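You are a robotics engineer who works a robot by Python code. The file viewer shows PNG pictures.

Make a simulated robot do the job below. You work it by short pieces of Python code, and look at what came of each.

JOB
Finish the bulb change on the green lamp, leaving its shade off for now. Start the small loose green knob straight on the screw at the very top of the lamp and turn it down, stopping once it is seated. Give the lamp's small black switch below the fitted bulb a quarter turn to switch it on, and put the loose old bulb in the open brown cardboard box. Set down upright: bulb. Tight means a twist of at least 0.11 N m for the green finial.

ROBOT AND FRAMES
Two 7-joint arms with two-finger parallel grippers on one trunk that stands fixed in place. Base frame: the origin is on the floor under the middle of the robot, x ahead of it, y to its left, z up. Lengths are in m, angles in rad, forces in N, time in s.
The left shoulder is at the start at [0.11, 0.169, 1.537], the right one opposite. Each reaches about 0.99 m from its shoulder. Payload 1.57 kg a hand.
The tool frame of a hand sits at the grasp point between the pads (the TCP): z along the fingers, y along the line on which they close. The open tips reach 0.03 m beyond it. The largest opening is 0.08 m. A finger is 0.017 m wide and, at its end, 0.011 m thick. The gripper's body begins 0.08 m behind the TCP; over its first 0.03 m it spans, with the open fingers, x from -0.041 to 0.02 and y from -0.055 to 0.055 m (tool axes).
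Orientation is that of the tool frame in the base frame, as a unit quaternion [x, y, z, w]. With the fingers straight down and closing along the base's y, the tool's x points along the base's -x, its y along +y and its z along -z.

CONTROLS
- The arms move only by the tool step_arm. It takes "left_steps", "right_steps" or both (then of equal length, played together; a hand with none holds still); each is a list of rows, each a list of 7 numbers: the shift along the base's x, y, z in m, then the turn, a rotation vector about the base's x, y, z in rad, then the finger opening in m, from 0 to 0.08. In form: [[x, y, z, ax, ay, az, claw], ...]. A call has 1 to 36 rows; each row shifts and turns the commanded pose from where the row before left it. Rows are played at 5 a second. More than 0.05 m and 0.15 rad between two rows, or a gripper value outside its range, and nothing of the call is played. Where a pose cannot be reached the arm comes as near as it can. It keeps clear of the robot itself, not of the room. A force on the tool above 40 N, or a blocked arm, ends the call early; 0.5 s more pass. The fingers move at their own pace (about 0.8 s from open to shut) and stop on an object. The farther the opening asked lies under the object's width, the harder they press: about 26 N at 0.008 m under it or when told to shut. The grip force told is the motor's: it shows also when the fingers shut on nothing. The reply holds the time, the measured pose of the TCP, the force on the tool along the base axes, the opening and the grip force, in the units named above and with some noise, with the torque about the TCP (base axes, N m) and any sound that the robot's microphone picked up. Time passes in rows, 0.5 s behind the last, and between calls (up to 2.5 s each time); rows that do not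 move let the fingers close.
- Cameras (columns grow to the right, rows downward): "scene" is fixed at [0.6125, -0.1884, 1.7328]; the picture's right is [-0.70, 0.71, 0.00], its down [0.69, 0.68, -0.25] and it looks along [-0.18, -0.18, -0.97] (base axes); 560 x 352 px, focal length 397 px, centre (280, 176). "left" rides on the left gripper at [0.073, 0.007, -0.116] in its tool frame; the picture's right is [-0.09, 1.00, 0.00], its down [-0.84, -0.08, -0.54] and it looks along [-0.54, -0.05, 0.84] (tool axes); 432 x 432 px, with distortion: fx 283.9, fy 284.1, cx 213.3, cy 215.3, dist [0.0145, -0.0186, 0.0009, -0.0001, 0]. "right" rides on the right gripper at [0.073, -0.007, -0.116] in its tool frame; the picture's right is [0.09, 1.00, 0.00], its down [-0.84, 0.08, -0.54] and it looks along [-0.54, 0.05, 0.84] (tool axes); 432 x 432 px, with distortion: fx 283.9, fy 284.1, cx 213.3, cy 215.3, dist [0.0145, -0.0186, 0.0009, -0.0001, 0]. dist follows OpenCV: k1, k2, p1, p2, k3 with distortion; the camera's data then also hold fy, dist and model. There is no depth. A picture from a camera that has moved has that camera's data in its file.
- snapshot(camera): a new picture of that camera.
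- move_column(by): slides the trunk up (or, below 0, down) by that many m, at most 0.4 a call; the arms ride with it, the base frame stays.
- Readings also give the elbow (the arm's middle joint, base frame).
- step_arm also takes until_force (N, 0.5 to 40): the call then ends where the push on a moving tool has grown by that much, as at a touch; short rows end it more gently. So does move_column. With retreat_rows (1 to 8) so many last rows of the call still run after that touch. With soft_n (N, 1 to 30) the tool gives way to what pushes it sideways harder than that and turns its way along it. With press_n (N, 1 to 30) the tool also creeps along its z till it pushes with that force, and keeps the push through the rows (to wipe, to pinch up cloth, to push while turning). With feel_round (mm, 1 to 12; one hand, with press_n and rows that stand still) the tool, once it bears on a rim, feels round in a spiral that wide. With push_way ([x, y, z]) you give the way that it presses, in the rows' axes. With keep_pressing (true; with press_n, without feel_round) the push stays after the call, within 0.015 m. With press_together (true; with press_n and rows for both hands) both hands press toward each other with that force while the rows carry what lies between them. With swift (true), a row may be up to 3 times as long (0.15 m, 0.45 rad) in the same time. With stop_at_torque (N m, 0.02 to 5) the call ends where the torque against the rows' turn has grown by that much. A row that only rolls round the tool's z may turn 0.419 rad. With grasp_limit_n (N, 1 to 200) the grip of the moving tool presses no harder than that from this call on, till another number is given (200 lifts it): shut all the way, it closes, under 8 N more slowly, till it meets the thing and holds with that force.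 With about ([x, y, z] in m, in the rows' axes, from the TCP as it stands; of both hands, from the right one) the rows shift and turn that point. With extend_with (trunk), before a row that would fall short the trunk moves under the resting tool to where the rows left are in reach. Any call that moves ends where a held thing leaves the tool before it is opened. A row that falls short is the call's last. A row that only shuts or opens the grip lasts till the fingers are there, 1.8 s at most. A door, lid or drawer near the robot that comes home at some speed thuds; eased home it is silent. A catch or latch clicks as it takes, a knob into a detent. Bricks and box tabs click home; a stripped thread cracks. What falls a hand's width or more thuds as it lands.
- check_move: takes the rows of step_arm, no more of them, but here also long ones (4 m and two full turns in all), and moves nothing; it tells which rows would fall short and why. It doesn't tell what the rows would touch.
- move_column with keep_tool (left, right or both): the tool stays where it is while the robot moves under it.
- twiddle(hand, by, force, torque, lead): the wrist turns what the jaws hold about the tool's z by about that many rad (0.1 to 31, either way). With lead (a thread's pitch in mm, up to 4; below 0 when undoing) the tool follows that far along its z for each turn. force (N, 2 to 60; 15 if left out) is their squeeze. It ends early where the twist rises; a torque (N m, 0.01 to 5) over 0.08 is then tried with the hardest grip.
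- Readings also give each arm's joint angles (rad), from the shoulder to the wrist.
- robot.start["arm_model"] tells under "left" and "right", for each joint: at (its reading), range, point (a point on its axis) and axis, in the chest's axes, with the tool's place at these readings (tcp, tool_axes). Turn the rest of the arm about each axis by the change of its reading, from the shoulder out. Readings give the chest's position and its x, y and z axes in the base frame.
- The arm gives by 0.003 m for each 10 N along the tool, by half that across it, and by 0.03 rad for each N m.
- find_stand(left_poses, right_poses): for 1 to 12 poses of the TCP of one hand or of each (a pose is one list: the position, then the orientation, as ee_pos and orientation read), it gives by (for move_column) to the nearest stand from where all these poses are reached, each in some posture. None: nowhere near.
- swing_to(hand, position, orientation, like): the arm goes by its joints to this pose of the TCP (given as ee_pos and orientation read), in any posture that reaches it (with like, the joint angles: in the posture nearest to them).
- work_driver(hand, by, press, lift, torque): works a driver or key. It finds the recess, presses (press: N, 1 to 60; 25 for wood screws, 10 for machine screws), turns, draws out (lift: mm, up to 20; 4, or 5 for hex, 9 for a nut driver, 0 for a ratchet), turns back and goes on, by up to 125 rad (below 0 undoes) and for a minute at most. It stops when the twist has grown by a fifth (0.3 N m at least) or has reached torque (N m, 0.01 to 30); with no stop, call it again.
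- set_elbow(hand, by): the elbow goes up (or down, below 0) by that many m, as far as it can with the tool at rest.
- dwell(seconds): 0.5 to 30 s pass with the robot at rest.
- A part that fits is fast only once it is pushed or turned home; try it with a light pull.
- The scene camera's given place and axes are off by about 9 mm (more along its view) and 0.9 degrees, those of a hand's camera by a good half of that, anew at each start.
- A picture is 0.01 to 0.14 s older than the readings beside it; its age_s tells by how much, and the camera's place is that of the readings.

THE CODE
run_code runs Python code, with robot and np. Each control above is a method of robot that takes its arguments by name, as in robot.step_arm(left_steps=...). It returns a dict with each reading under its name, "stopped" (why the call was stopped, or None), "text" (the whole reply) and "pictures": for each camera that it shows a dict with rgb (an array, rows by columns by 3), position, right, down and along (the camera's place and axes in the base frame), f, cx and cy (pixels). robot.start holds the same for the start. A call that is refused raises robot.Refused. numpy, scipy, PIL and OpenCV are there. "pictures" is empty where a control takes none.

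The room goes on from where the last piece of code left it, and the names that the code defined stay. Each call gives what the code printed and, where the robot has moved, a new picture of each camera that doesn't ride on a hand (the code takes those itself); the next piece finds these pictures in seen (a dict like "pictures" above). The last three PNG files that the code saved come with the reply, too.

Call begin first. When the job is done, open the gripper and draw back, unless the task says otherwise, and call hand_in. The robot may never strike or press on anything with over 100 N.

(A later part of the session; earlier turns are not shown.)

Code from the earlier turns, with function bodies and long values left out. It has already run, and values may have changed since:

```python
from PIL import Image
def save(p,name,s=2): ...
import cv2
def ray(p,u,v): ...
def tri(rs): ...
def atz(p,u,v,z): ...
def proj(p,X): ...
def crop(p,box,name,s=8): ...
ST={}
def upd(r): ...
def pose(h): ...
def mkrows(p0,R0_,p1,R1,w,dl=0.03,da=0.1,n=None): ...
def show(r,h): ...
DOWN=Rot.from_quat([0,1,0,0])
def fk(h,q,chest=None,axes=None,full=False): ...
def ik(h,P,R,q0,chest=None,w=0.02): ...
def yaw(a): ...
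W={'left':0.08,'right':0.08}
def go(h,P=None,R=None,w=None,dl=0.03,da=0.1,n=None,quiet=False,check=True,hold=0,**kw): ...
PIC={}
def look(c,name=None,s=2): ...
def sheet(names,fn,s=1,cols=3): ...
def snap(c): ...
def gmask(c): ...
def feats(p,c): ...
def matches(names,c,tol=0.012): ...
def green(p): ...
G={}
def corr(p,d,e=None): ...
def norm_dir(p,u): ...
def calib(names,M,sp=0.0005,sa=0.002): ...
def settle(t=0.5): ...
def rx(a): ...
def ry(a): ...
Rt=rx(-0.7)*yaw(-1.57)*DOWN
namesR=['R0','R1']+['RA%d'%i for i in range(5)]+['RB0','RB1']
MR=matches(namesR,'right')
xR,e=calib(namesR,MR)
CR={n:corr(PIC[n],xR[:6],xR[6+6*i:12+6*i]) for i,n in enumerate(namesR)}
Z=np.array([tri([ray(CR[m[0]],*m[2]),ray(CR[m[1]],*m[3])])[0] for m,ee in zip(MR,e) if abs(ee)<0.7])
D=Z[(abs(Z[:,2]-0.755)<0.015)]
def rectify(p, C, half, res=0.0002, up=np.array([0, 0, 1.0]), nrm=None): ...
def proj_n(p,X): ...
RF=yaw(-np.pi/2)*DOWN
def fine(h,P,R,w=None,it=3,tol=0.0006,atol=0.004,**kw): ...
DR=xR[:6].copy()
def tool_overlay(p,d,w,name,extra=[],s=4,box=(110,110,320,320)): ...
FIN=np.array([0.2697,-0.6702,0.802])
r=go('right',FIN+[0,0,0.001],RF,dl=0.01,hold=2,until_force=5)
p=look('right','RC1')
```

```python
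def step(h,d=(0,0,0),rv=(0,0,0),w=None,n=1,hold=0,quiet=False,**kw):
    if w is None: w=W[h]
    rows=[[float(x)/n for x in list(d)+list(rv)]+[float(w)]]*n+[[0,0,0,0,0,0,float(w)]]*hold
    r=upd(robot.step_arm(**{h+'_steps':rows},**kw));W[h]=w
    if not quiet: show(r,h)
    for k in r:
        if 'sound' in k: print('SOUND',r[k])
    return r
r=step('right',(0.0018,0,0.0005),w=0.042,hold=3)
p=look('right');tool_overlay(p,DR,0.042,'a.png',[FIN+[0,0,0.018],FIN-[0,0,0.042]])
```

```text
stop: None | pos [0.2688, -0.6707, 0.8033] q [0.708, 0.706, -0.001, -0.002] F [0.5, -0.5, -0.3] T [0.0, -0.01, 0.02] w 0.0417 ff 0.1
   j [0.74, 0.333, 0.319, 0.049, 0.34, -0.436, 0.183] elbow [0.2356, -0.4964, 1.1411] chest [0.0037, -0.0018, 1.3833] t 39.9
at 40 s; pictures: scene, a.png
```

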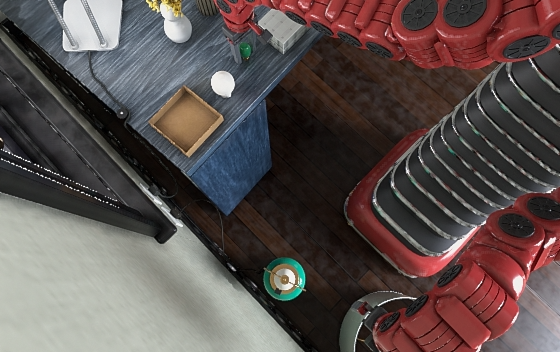

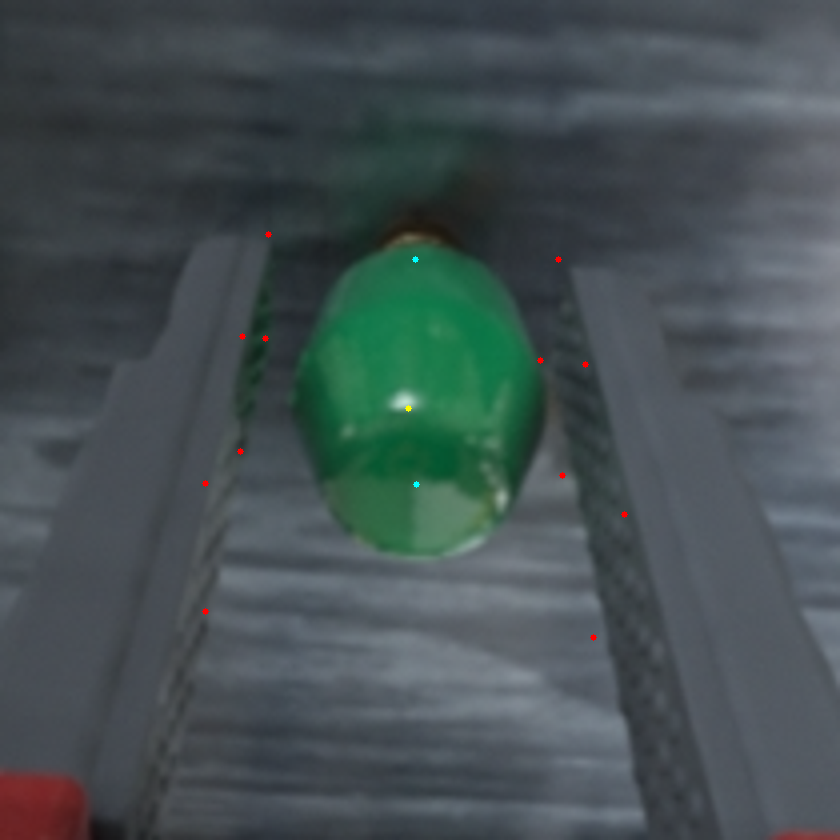

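```python
settle();show(ST,'right')
r=step('right',w=0.0,hold=3,grasp_limit_n=7)
r=step('right',w=0.0,hold=2,grasp_limit_n=20)
settle();GF=pose('right');print(GF[0])
p=look('right','RC2');
r=step('right',(0,0,0.04),n=4,hold=2)
settle();p=look('right');PIC['RC3']=p;tool_overlay(p,DR,0.031,'a.png',[p['tcp']+[0,0,0.018],p['tcp']-[0,0,0.042]])
```

```text
stop: None | pos [0.2688, -0.6707, 0.8032] q [0.708, 0.706, -0.001, -0.002] F [-0.4, 0.4, -0.1] T [-0.01, 0.0, 0.02] w 0.0417 ff 0.0
   j [0.74, 0.333, 0.319, 0.049, 0.34, -0.436, 0.183] elbow [0.2356, -0.4964, 1.1411] chest [0.0037, -0.0018, 1.3833] t 40.4
stop: None | pos [0.2689, -0.6712, 0.8037] q [0.708, 0.706, 0.0, -0.005] F [0.6, -0.6, 2.7] T [0.01, -0.03, -0.01] w 0.0318 ff 5.1
   j [0.75, 0.337, 0.314, 0.047, 0.326, -0.435, 0.182] elbow [0.2371, -0.4969, 1.1404] chest [0.0038, -0.0016, 1.3833] t 42.4
stop: None | pos [0.2687, -0.6711, 0.8037] q [0.708, 0.706, 0.0, -0.004] F [0.8, -1.2, 1.9] T [0.03, -0.04, 0.03] w 0.031 ff 17.2
   j [0.75, 0.337, 0.314, 0.047, 0.328, -0.435, 0.182] elbow [0.2371, -0.4969, 1.1404] chest [0.0038, -0.0016, 1.3833] t 43.1
[ 0.2686 -0.6711  0.8037]
stop: None | pos [0.2687, -0.67, 0.8452] q [0.708, 0.706, 0.0, -0.005] F [0.7, 0.1, 0.2] T [-0.03, 0.02, -0.01] w 0.031 ff 16.9
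   j [0.6, 0.307, 0.424, 0.098, 0.468, -0.503, 0.206] elbow [0.2319, -0.4838, 1.1497] chest [0.0037, -0.0019, 1.3833] t 45.0
at 46 s; pictures: scene, RC2.png, a.png
```

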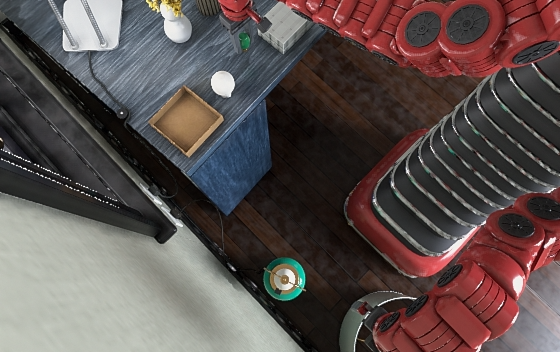

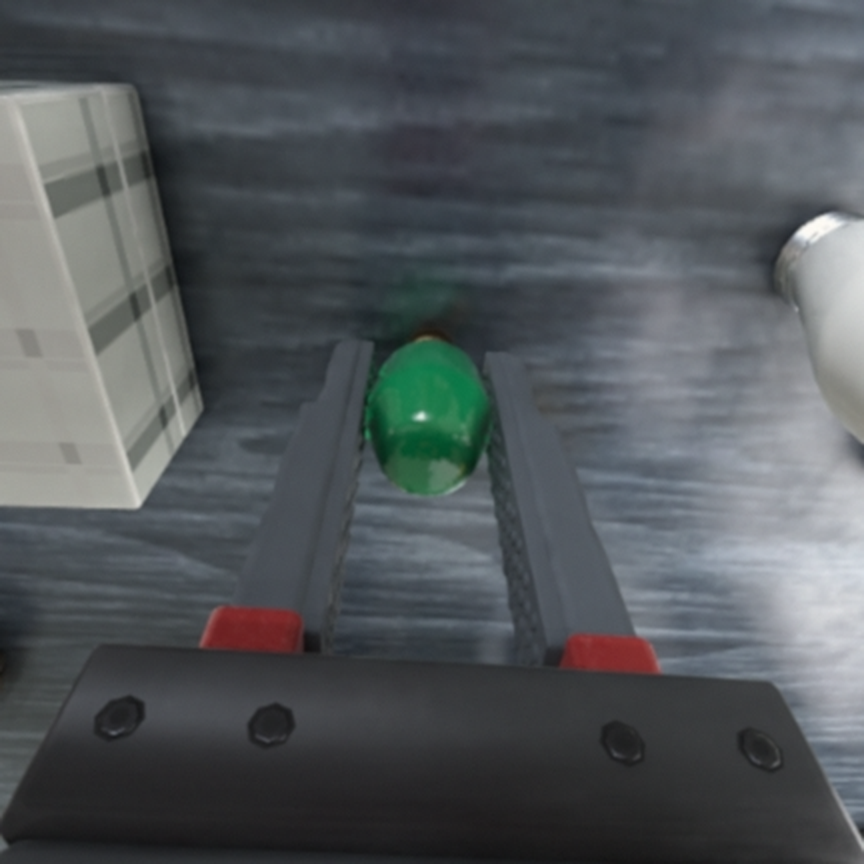

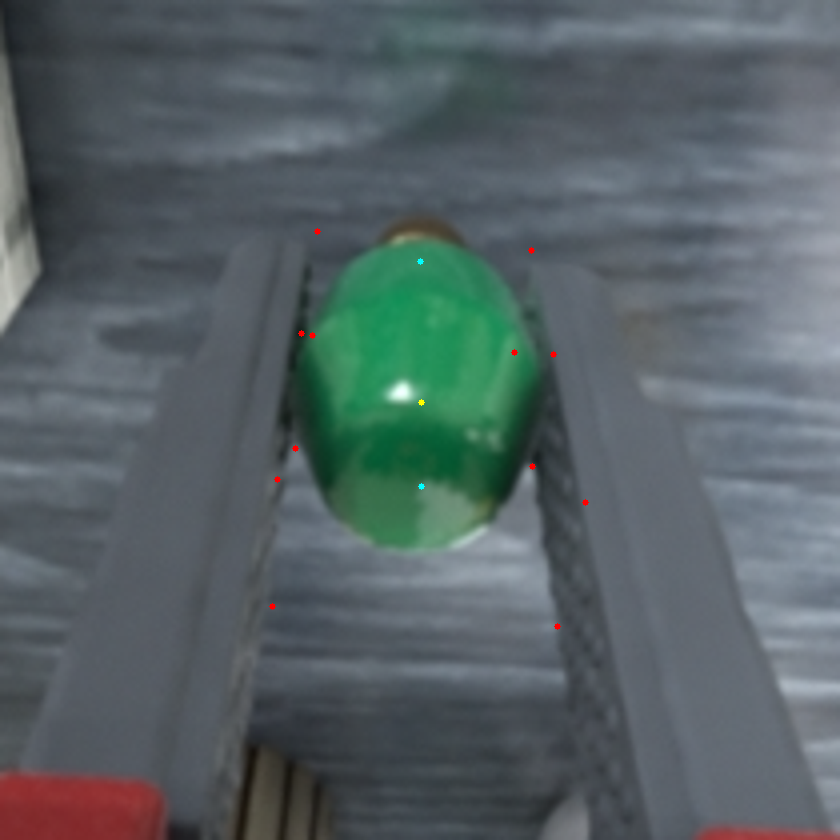

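```python
r=go('right',[0.27,-0.66,0.90],RF)
r=go('left',[0.52,0.16,0.90],DOWN)
r=go('right',[0.33,-0.52,0.88],RF)
if r: r=go('right',[0.50,-0.36,0.86],RF)
if r: r=go('right',[0.58,-0.22,0.86],RF,hold=1)
if r:
    r=upd(robot.move_column(by=-0.10,keep_tool='right'));show(r,'right');show(r,'left')
settle();look('right','RD0');
```

```text
stop: None | pos [0.2729, -0.6619, 0.8992] q [0.707, 0.708, -0.001, 0.005] F [-1.2, 0.3, -0.4] T [0.01, -0.03, -0.02] w 0.031 ff 16.6
   j [0.503, 0.253, 0.536, 0.178, 0.71, -0.583, 0.328] elbow [0.2048, -0.4758, 1.1662] chest [0.0026, -0.0028, 1.3854] t 46.4
stop: None | pos [0.5187, 0.1579, 0.8993] q [-0.001, 1.0, -0.002, -0.001] F [-0.3, 0.2, 0.0] T [-0.04, -0.03, -0.03] w 0.0802 ff 0.0
   j [0.307, 0.106, -0.531, 0.443, -1.127, -0.661, -0.501] elbow [0.3504, 0.0679, 1.1315] chest [0.002, -0.0014, 1.3796] t 48.1
stop: None | pos [0.3296, -0.5184, 0.878] q [0.707, 0.707, -0.001, 0.001] F [-1.3, -0.2, -0.8] T [-0.02, -0.01, 0.02] w 0.031 ff 17.1
   j [0.625, 0.094, 0.529, 0.421, 1.089, -0.635, 1.047] elbow [0.1598, -0.4154, 1.1218] chest [0.0017, -0.0011, 1.382] t 49.9
stop: None | pos [0.4968, -0.3586, 0.8597] q [0.708, 0.706, 0.0, -0.001] F [0.2, 0.6, -0.1] T [-0.04, 0.02, 0.04] w 0.031 ff 16.8
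   j [0.016, 0.108, 0.496, 0.38, 0.977, -0.621, 1.515] elbow [0.2983, -0.3465, 1.1102] chest [0.0031, -0.0008, 1.3806] t 51.9
stop: None | pos [0.5818, -0.2223, 0.861] q [0.708, 0.706, 0.0, -0.001] F [-0.7, -0.2, 0.0] T [0.04, 0.03, -0.02] w 0.031 ff 16.6
   j [-0.375, 0.168, 0.436, 0.312, 0.775, -0.616, 1.693] elbow [0.3853, -0.2483, 1.1124] chest [0.003, -0.0008, 1.3807] t 53.8
stop: None | pos [0.582, -0.222, 0.8613] q [0.708, 0.706, 0.0, -0.001] F [-0.8, 0.9, 0.0] T [-0.02, 0.0, -0.01] w 0.031 ff 16.0
   j [-0.414, 0.192, 0.579, 0.347, 1.066, -0.688, 1.798] elbow [0.39, -0.2644, 1.0816] chest [0.0033, 0.0003, 1.2834] t 56.0
stop: None | pos [0.5188, 0.1581, 0.8011] q [-0.001, 1.0, -0.002, 0.0] F [0.6, 0.7, 0.0] T [-0.01, -0.03, -0.01] w 0.0802 ff 0.0
   j [0.319, 0.103, -0.543, 0.442, -1.145, -0.654, -0.501] elbow [0.3481, 0.0671, 1.0364] chest [0.0033, 0.0003, 1.2834] t 56.0
at 57 s; pictures: scene, RD0.png
```

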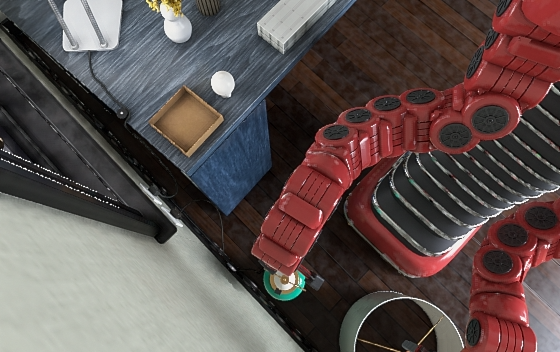

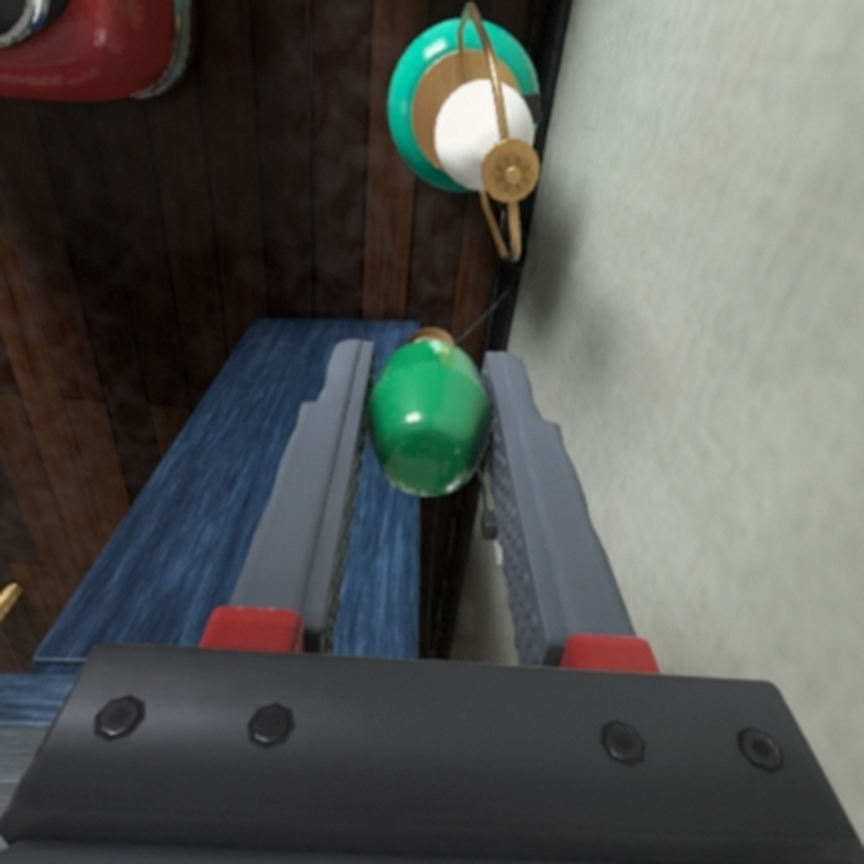

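```python
names=['RD0']
for i,a in enumerate([-1.57,-0.8,0,0.8,1.4]):
    r=go('right',[0.608,-0.18,0.815],yaw(a)*DOWN,da=0.14,dl=0.02,hold=2)
    if r is None or r['stopped']: break
    settle();p=look('right');PIC['RD%d'%(i+1)]=p;names.append('RD%d'%(i+1))
sheet(names,'a.png',1.4)
```

```text
stop: None | pos [0.6083, -0.182, 0.8162] q [0.704, 0.711, 0.001, 0.001] F [0.2, 0.1, -0.8] T [0.01, -0.02, 0.04] w 0.031 ff 17.3
   j [-0.571, 0.208, 0.517, 0.281, 0.836, -0.641, 1.723] elbow [0.4123, -0.2122, 1.0567] chest [0.0035, 0.0004, 1.2834] t 58.5
stop: None | pos [0.6094, -0.1794, 0.8147] q [0.391, 0.92, 0.001, 0.0] F [-0.2, 0.4, -0.3] T [0.02, 0.01, -0.01] w 0.031 ff 16.4
   j [-0.541, 0.213, 0.494, 0.286, 0.803, -0.646, 0.965] elbow [0.416, -0.2126, 1.0525] chest [0.0027, -0.0003, 1.2812] t 60.8
stop: None | pos [0.6072, -0.1789, 0.8127] q [0.0, 1.0, 0.002, -0.003] F [-0.4, 0.2, 0.0] T [0.01, -0.01, -0.01] w 0.031 ff 16.6
   j [-0.531, 0.213, 0.485, 0.29, 0.796, -0.648, 0.171] elbow [0.4127, -0.2139, 1.0525] chest [0.0036, -0.0008, 1.282] t 63.4
stop: None | pos [0.6073, -0.1806, 0.8155] q [-0.391, 0.92, 0.0, 0.0] F [0.6, 0.1, -0.9] T [0.01, -0.01, 0.01] w 0.031 ff 16.8
   j [-0.564, 0.209, 0.513, 0.284, 0.834, -0.644, -0.634] elbow [0.4111, -0.2139, 1.0552] chest [0.0036, -0.0002, 1.2805] t 65.7
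stop: None | pos [0.6071, -0.1817, 0.8153] q [-0.645, 0.764, 0.0, 0.001] F [-0.2, -0.1, -1.1] T [-0.03, 0.02, 0.02] w 0.031 ff 17.1
   j [-0.59, 0.206, 0.529, 0.279, 0.857, -0.639, -1.234] elbow [0.4111, -0.2119, 1.0581] chest [0.0038, -0.0011, 1.2816] t 67.6
at 68 s; pictures: scene, a.png
```

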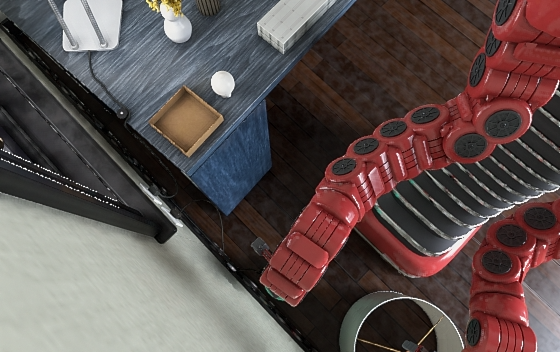

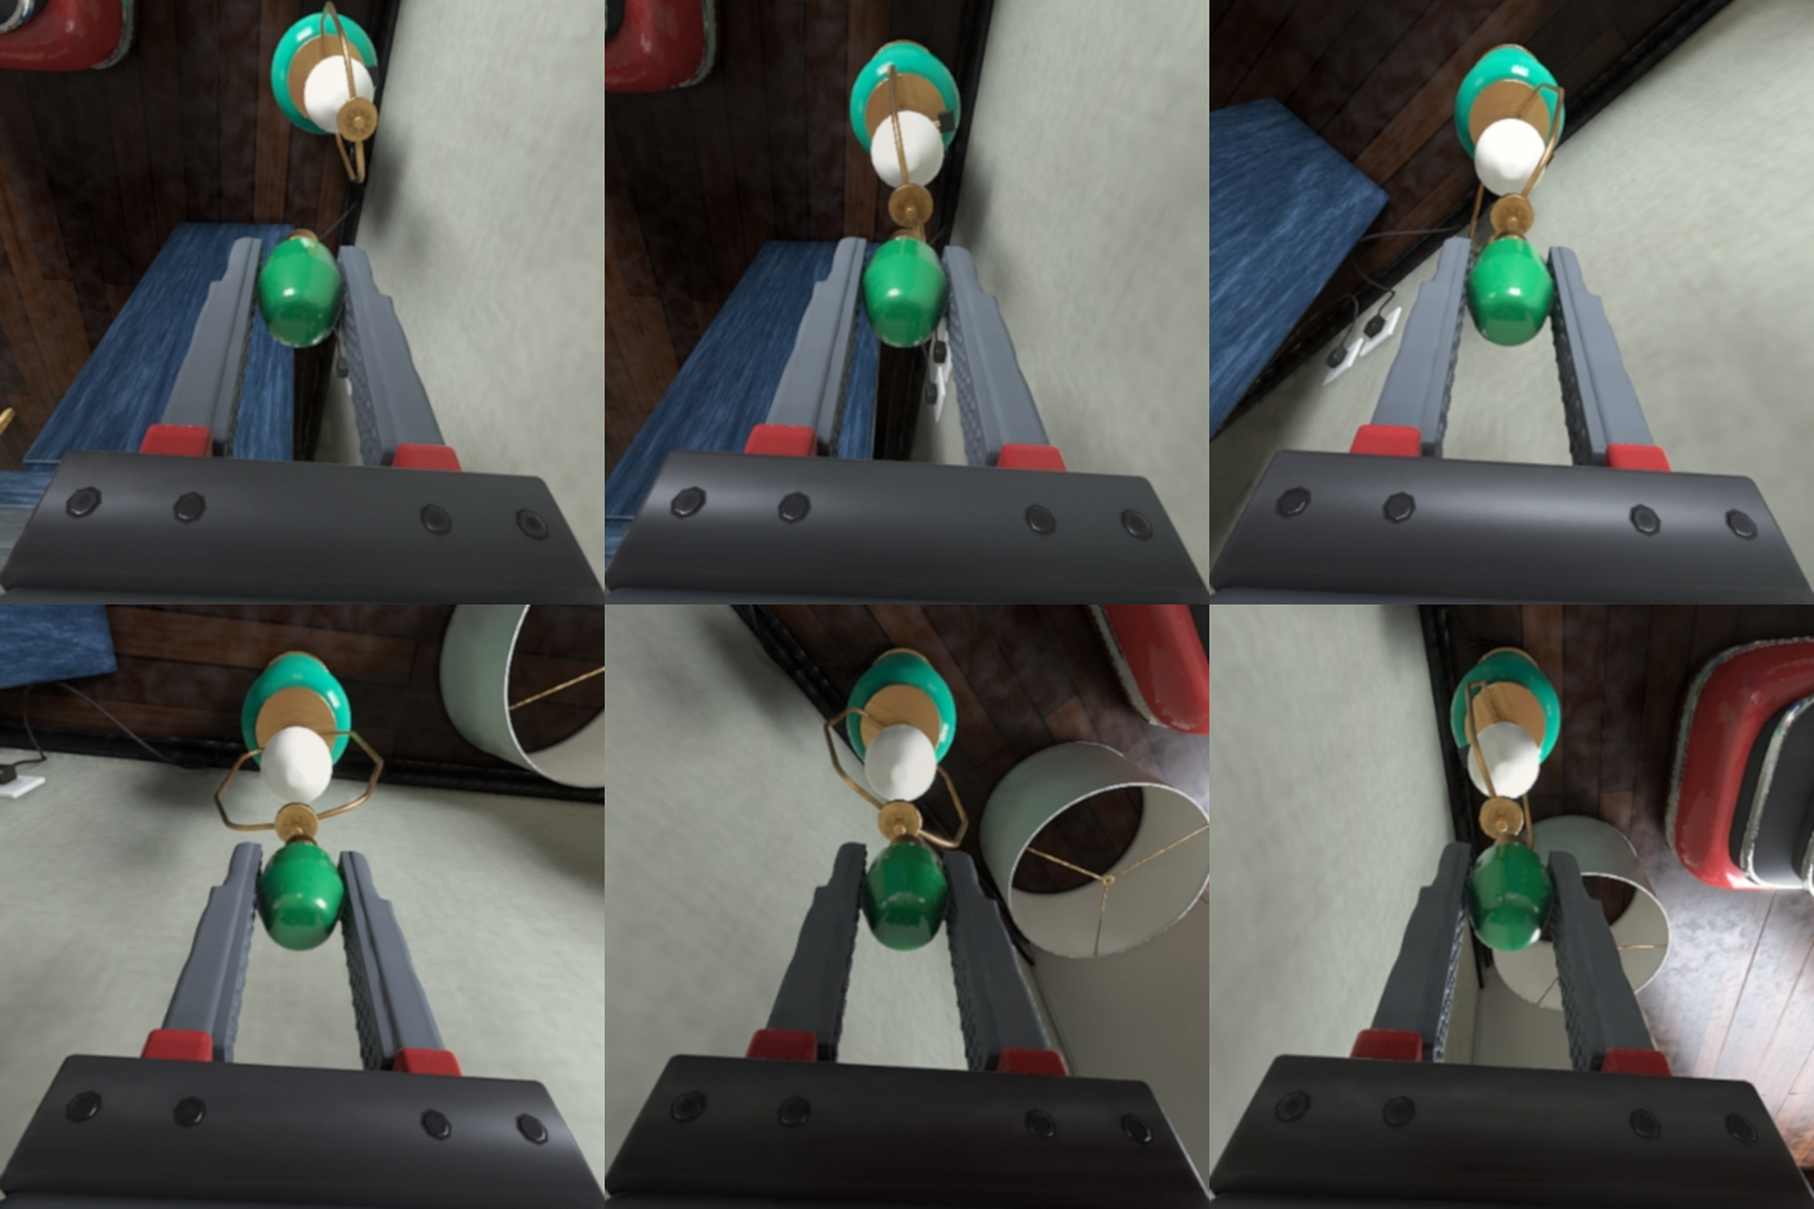

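```python
def tiles(items,fn,half=24,s=10,cols=3):
    ims=[]
    for p,c in items:
        x0,y0=int(round(c[0]))-half,int(round(c[1]))-half
        im=np.array(Image.fromarray(p['rgb']).crop((x0,y0,x0+2*half,y0+2*half)).resize((2*half*s,2*half*s),Image.BICUBIC))
        u=(np.array(c)+0.5-[x0,y0])*s
        cv2.drawMarker(im,(int(u[0]),int(u[1])),(0,0,255),cv2.MARKER_CROSS,14,1)
        cv2.putText(im,'%d,%d'%(x0,y0),(4,16),0,0.55,(255,0,0),2)
        ims.append(im)
    while len(ims)%cols: ims.append(np.zeros_like(ims[0]))
    Image.fromarray(np.vstack([np.hstack(ims[i:i+cols]) for i in range(0,len(ims),cols)])).save(fn)
uv={'RD0':(357.5,119),'RD1':(910.5-604.8,205),'RD2':(1512-1209.6,215),'RD3':(296,822-604.8),'RD4':(899.5-604.8,820-604.8),'RD5':(1501-1209.6,818-604.8)}
C={n:corr(PIC[n],DR) for n in uv}
X,e=tri([ray(C[n],uv[n][0]/1.4-0.5,uv[n][1]/1.4-0.5) for n in uv]);print(X,e)
tiles([(C[n],proj(C[n],X)) for n in uv],'a.png')
```

```text
[ 0.6116 -0.1798  0.7252] [0.0005, 0.001, 0.0004, 0.0008, 0.0003, 0.0013]
at 68 s; pictures: a.png
```

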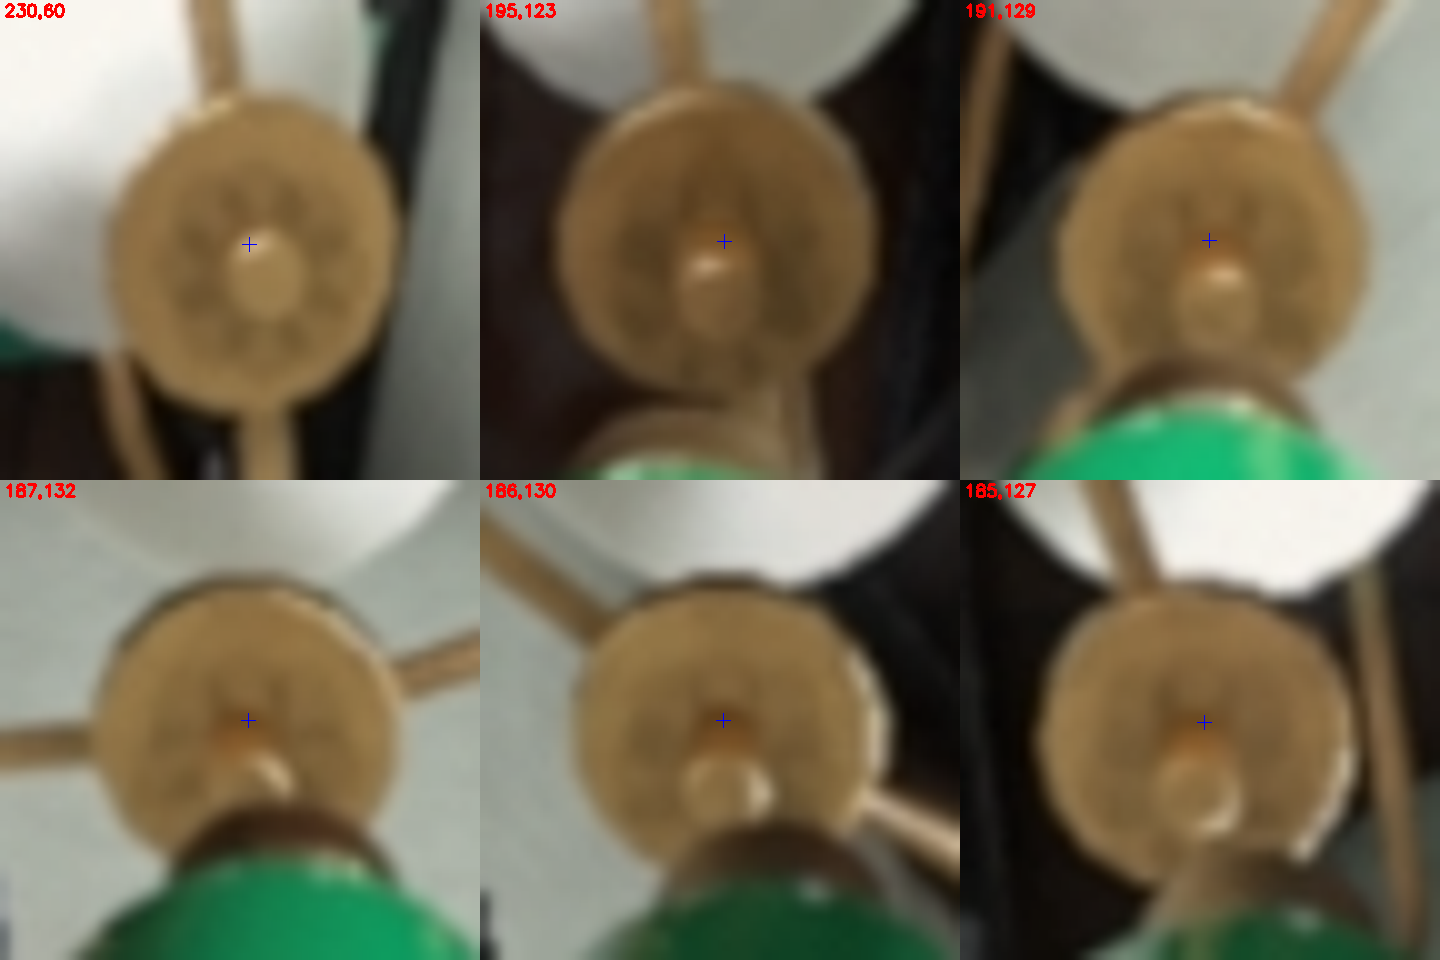

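```python
org={'RD0':(230,60),'RD1':(195,123),'RD2':(191,129),'RD3':(187,132),'RD4':(186,130),'RD5':(185,127)}
tip={'RD0':(266,277),'RD1':(238,297),'RD2':(257,307),'RD3':(252,317),'RD4':(248,314),'RD5':(237,314)}
dsc={'RD0':(254,253),'RD1':(237,243),'RD2':(253,255),'RD3':(246,255),'RD4':(250,258),'RD5':(236,256)}
for D in(tip,dsc):
    print(tri([ray(C[n],*(np.array(org[n])+np.array(D[n])/10-0.5)) for n in org]))
    print(tri([ray(C[n],*(np.array(org[n])+np.array(D[n])/10-0.5)) for n in list(org)[1:]]))
RL=rx(-0.8)*yaw(-np.pi/2)*DOWN
print(RL.as_matrix())
p,R=pose('left')
for tgt,Rr in [([0.58,-0.02,0.73],RL),([0.55,-0.03,0.73],yaw(0.35)*RL)]:
    print(robot.check_move(left_steps=mkrows(p,R,tgt,Rr,0.08))['text'])
```

```text
(array([ 0.6115, -0.1795,  0.7395]), [0.0007, 0.0009, 0.0002, 0.0005, 0.0002, 0.0006])
(array([ 0.6116, -0.1793,  0.7392]), [0.0009, 0.0001, 0.0005, 0.0002, 0.0005])
(array([ 0.6117, -0.1796,  0.7279]), [0.0004, 0.001, 0.0003, 0.0004, 0.0005, 0.0006])
(array([ 0.6117, -0.1795,  0.7277]), [0.0009, 0.0003, 0.0005, 0.0005, 0.0006])
[[-0.      1.     -0.    ]
 [ 0.6967  0.     -0.7174]
 [-0.7174 -0.     -0.6967]]
every row is in reach
every row is in reach
at 68 s; pictures: scene
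```

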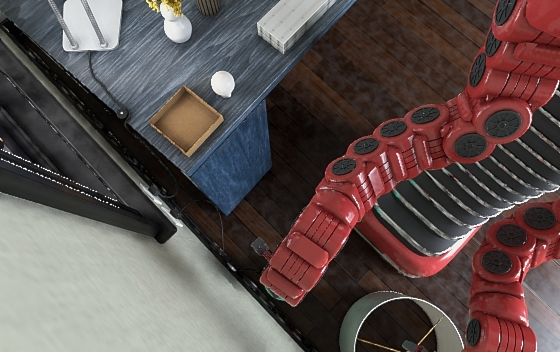

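```python
SC=np.array([0.6116,-0.1795,0.7395])
r=go('right',[0.6116,-0.1795,0.812],yaw(0)*DOWN,da=0.14,hold=1)
RLv=yaw(0.35)*RL
r=go('left',[0.53,0.06,0.77],RLv,hold=1)
settle();look('left','LA0')
r=go('left',[0.56,-0.035,0.735],RLv,dl=0.02,hold=1)
fine('right',np.array([0.6116,-0.1795,0.798]),DOWN)
look('left','LA1');look('right','RE0');
```

```text
stop: None | pos [0.611, -0.1795, 0.8124] q [0.002, 1.0, 0.003, -0.001] F [-0.1, 0.3, -0.5] T [0.01, -0.01, -0.04] w 0.031 ff 17.3
   j [-0.634, 0.216, 0.541, 0.258, 0.845, -0.634, 0.134] elbow [0.4148, -0.2052, 1.0562] chest [0.0026, -0.0014, 1.2764] t 70.6
stop: None | pos [0.5299, 0.0579, 0.7671] q [0.525, 0.756, -0.224, 0.32] F [0.6, -0.5, 0.2] T [0.0, 0.01, 0.04] w 0.0802 ff 0.1
   j [0.661, -0.003, -0.499, 0.442, -0.234, -0.656, -1.84] elbow [0.306, 0.1173, 0.9668] chest [0.0035, -0.0004, 1.2778] t 74.7
stop: None | pos [0.5593, -0.0353, 0.7356] q [0.529, 0.754, -0.226, 0.318] F [0.2, 0.0, -0.2] T [0.0, -0.03, 0.0] w 0.0802 ff 0.1
   j [0.656, 0.012, -0.513, 0.326, -0.236, -0.52, -1.7] elbow [0.3145, 0.0834, 0.9605] chest [0.0037, -0.0007, 1.2778] t 76.8
stop: None | pos [0.6121, -0.1791, 0.7968] q [-0.001, 1.0, 0.0, 0.0] F [0.1, 0.1, 0.1] T [0.01, 0.0, -0.03] w 0.031 ff 16.6
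   j [-0.641, 0.213, 0.525, 0.246, 0.812, -0.616, 0.115] elbow [0.4144, -0.2034, 1.0503] chest [0.0036, -0.0006, 1.2778] t 81.0
at 81 s; pictures: scene, LA0.png, LA1.png, RE0.png
```

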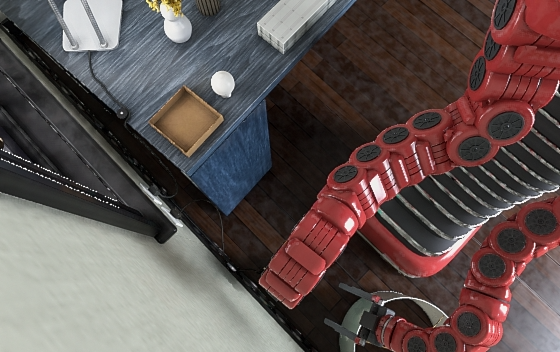

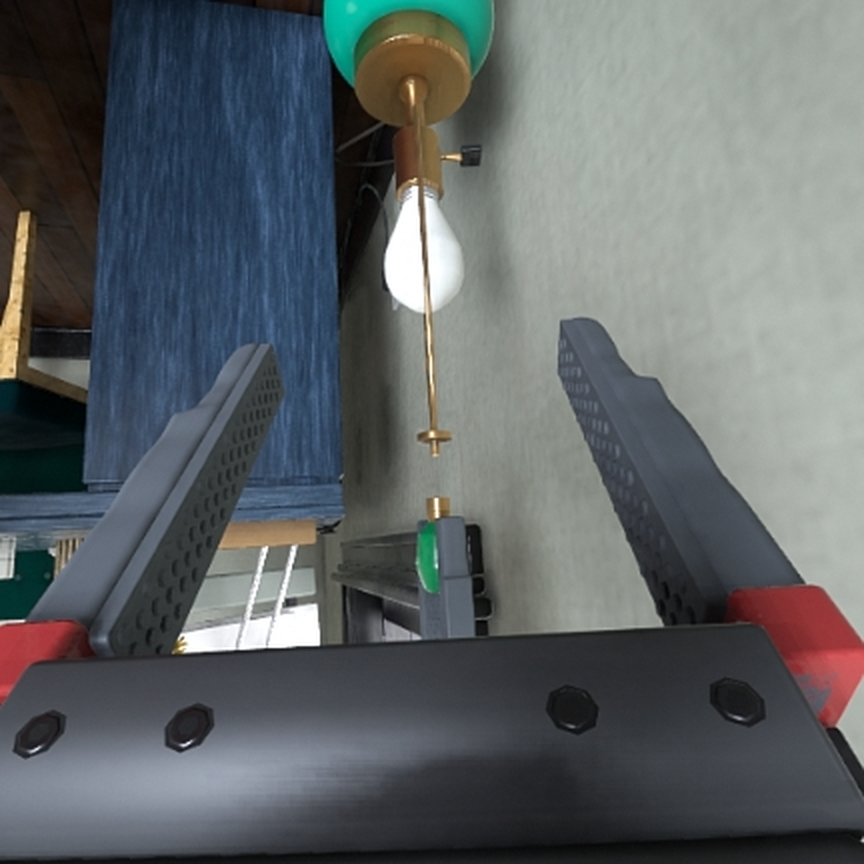

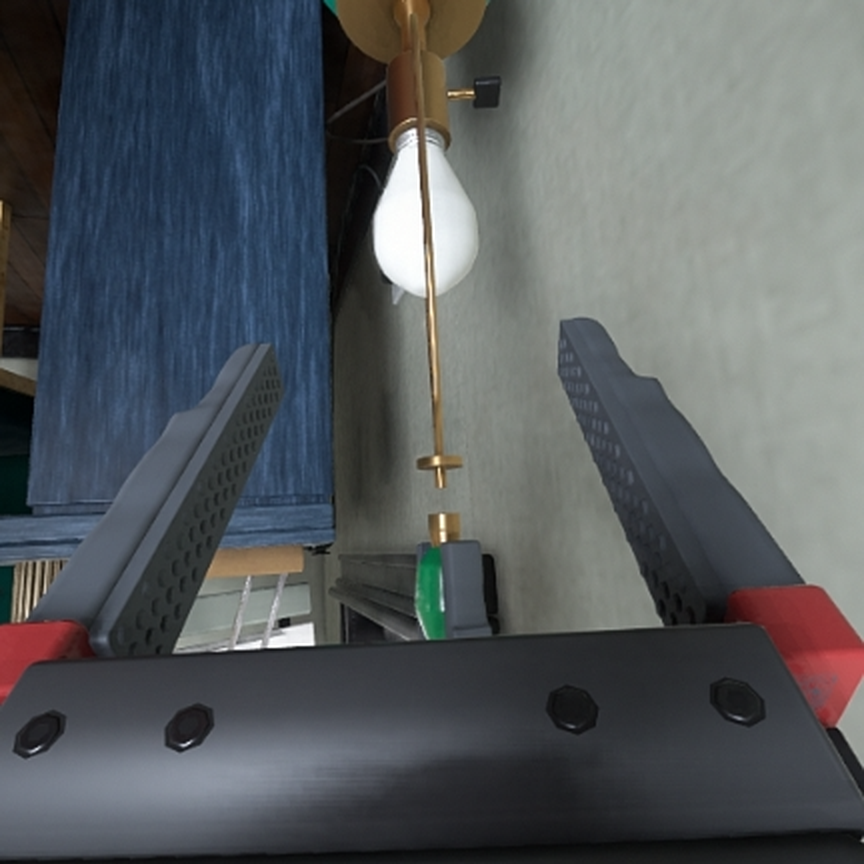

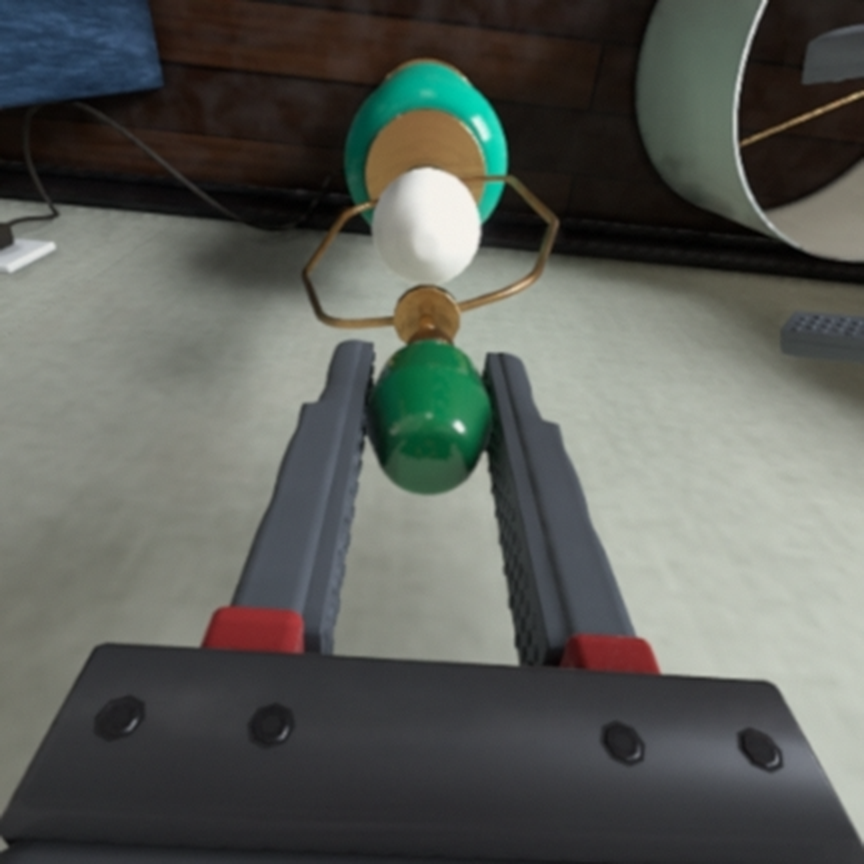

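```python
def sideview(p,name,C=None,half=(0.03,0.05),res=0.000125):
    im=rectify(p,SC+[0,0,0.02] if C is None else C,half,res)
    if name: Image.fromarray(im).save(name)
    return im
im1=sideview(PIC['LA1'],None)
p=corr(PIC['RE0'],DR)
tiles([(p,proj(p,SC)),(p,proj(p,PIC['RE0']['tcp']+[0,0,-0.0437]))],'b.png',half=36,s=9,cols=2)
r=go('right',[0.6116,-0.1795,0.797],yaw(-1.22)*DOWN,da=0.14,hold=2)
settle();show(ST,'right')
im2=sideview(look('left'),None);PIC['RE1']=look('right')
Image.fromarray(np.hstack([im1,im2])).save('a.png')
```

```text
stop: None | pos [0.6104, -0.1792, 0.7951] q [0.573, 0.82, -0.002, -0.002] F [-0.2, 0.4, -0.3] T [0.01, -0.01, -0.01] w 0.031 ff 16.3
   j [-0.668, 0.209, 0.545, 0.243, 0.84, -0.616, 1.339] elbow [0.414, -0.2007, 1.0462] chest [0.0035, -0.0012, 1.273] t 84.0
stop: None | pos [0.6106, -0.179, 0.7952] q [0.573, 0.82, -0.002, -0.002] F [0.5, 0.3, -0.5] T [0.0, -0.03, 0.0] w 0.031 ff 16.5
   j [-0.668, 0.209, 0.545, 0.243, 0.84, -0.616, 1.339] elbow [0.4127, -0.2012, 1.048] chest [0.0036, -0.0012, 1.273] t 84.5
at 85 s; pictures: scene, b.png, a.png
```

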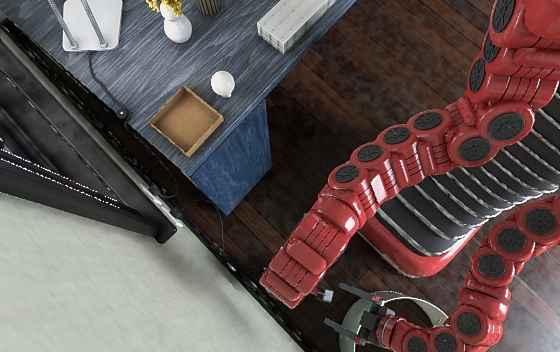

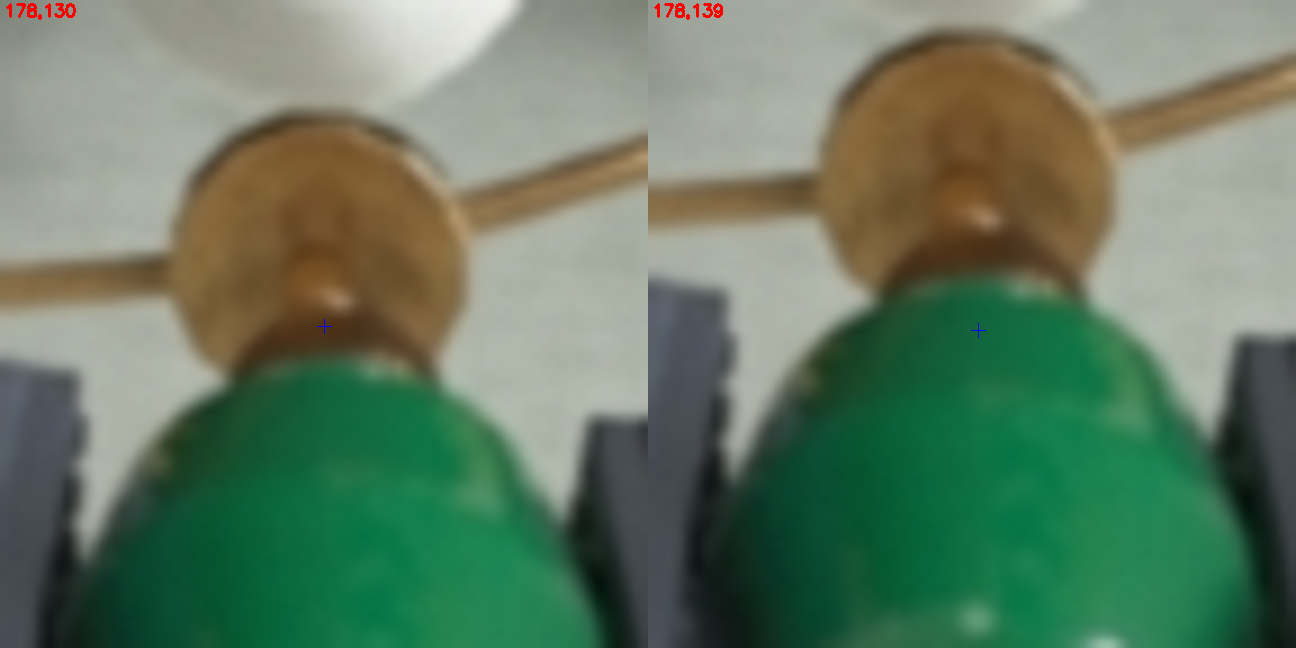

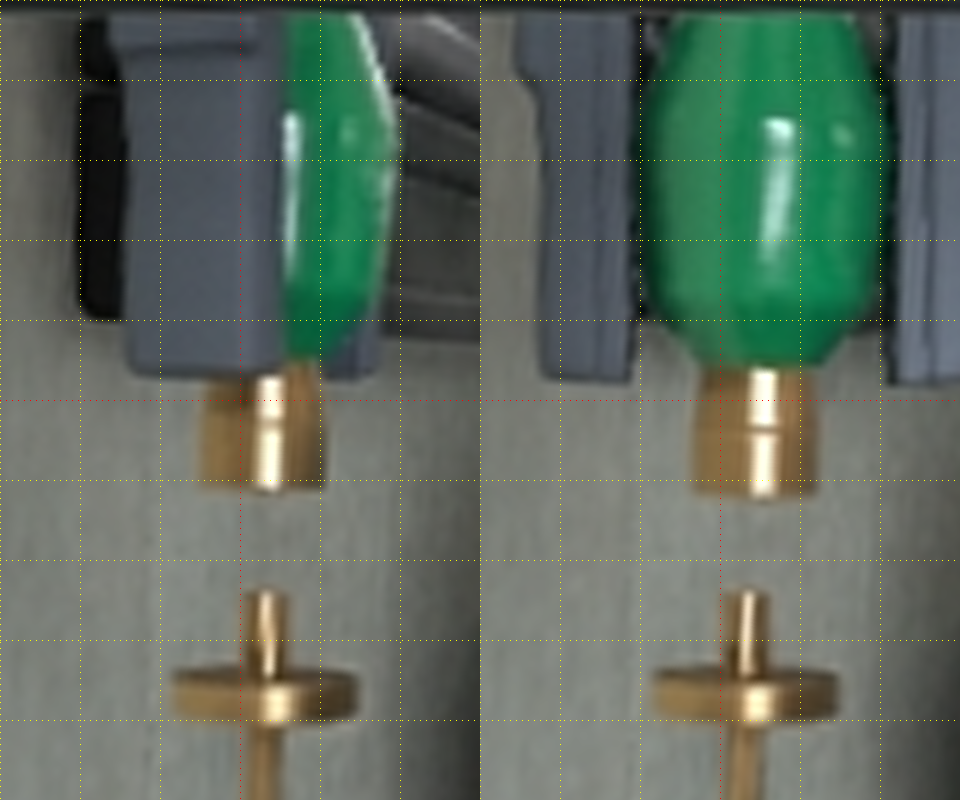

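```python
r=go('right',[0.6116,-0.1795,0.797],yaw(0.35)*DOWN,da=0.14)
RY=yaw(1.92)*DOWN
r=go('right',[0.6116,-0.1795,0.797],RY,da=0.14,hold=1)
fine('right',np.array([0.6116,-0.1795,0.788]),RY,it=4,tol=0.0005,atol=0.005)
im=sideview(look('left'),'a.png')
p=corr(look('right'),DR)
tiles([(p,proj(p,SC-[0,0,0.0117])),(p,proj(p,p['tcp']+[0,0,-0.0437]))],'b.png',half=36,s=9,cols=2)
```

```text
stop: None | pos [0.6125, -0.1796, 0.7983] q [-0.176, 0.984, 0.004, 0.001] F [0.1, 0.1, 0.0] T [0.0, 0.02, 0.02] w 0.031 ff 16.6
   j [-0.592, 0.215, 0.51, 0.264, 0.81, -0.628, -0.218] elbow [0.4144, -0.2064, 1.0437] chest [0.0034, -0.0002, 1.2727] t 87.5
stop: None | pos [0.6107, -0.1789, 0.7988] q [0.819, -0.574, -0.002, -0.002] F [0.8, -0.1, -1.5] T [0.01, -0.01, -0.01] w 0.031 ff 17.0
   j [-0.442, 0.216, 0.396, 0.29, 0.648, -0.635, -1.784] elbow [0.4159, -0.2081, 1.0435] chest [0.0035, 0.0007, 1.2928] t 90.8
stop: None | pos [0.6122, -0.1807, 0.7875] q [0.819, -0.574, 0.0, 0.002] F [-0.7, -0.2, -1.2] T [-0.02, 0.04, 0.02] w 0.031 ff 16.8
   j [-0.436, 0.218, 0.389, 0.286, 0.625, -0.632, -1.794] elbow [0.418, -0.2034, 1.0366] chest [0.0031, 0.001, 1.2864] t 96.2
at 96 s; pictures: scene, a.png, b.png
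```

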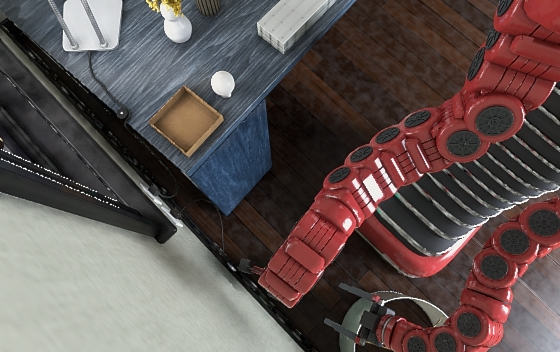

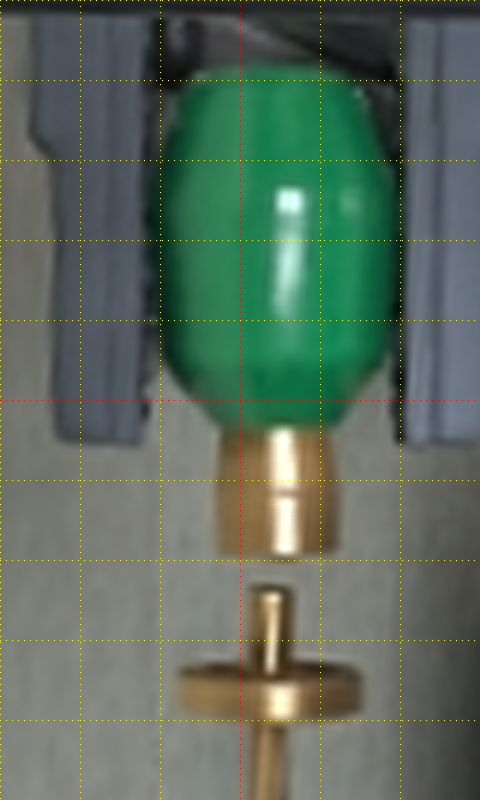

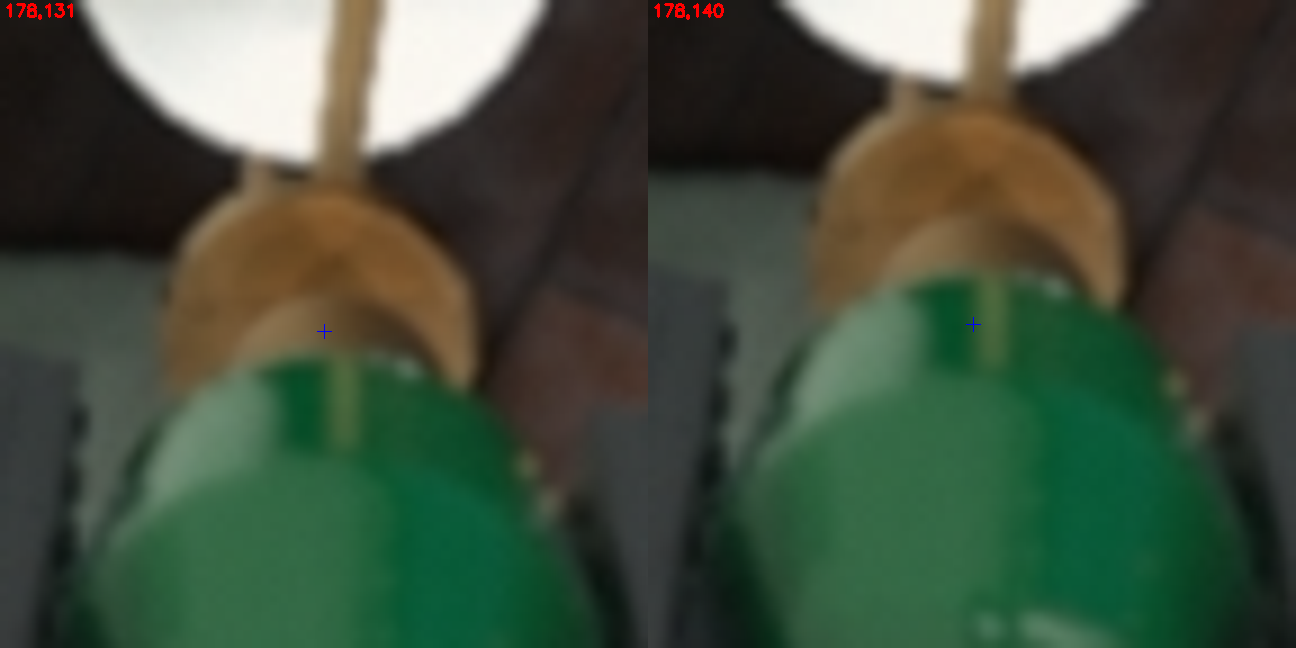

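```python
OFF=np.array([0.0009,0.0007,0.0437])
def collar():
    p,R=pose('right');return p+R.apply(OFF)
print(collar()-SC)
r=step('right',(0,0.002,-0.001),hold=3)
settle();show(ST,'right');print(collar()-SC)
im=sideview(look('left'),'a.png')
```

```text
[ 0.0001 -0.0024  0.0043]
stop: None | pos [0.6124, -0.179, 0.7865] q [0.819, -0.574, 0.0, 0.002] F [1.9, -0.5, 0.7] T [-0.02, 0.0, 0.0] w 0.031 ff 17.2
   j [-0.44, 0.218, 0.387, 0.286, 0.623, -0.63, -1.791] elbow [0.4169, -0.2024, 1.0354] chest [0.0032, 0.001, 1.2864] t 97.0
stop: None | pos [0.6123, -0.179, 0.7864] q [0.819, -0.574, 0.0, 0.002] F [-0.1, 0.7, -0.2] T [-0.02, 0.0, 0.02] w 0.031 ff 16.6
   j [-0.44, 0.218, 0.387, 0.286, 0.623, -0.63, -1.791] elbow [0.4169, -0.2024, 1.0354] chest [0.0031, 0.001, 1.2864] t 97.5
[ 0.0002 -0.0007  0.0032]
at 98 s; pictures: scene, a.png
```

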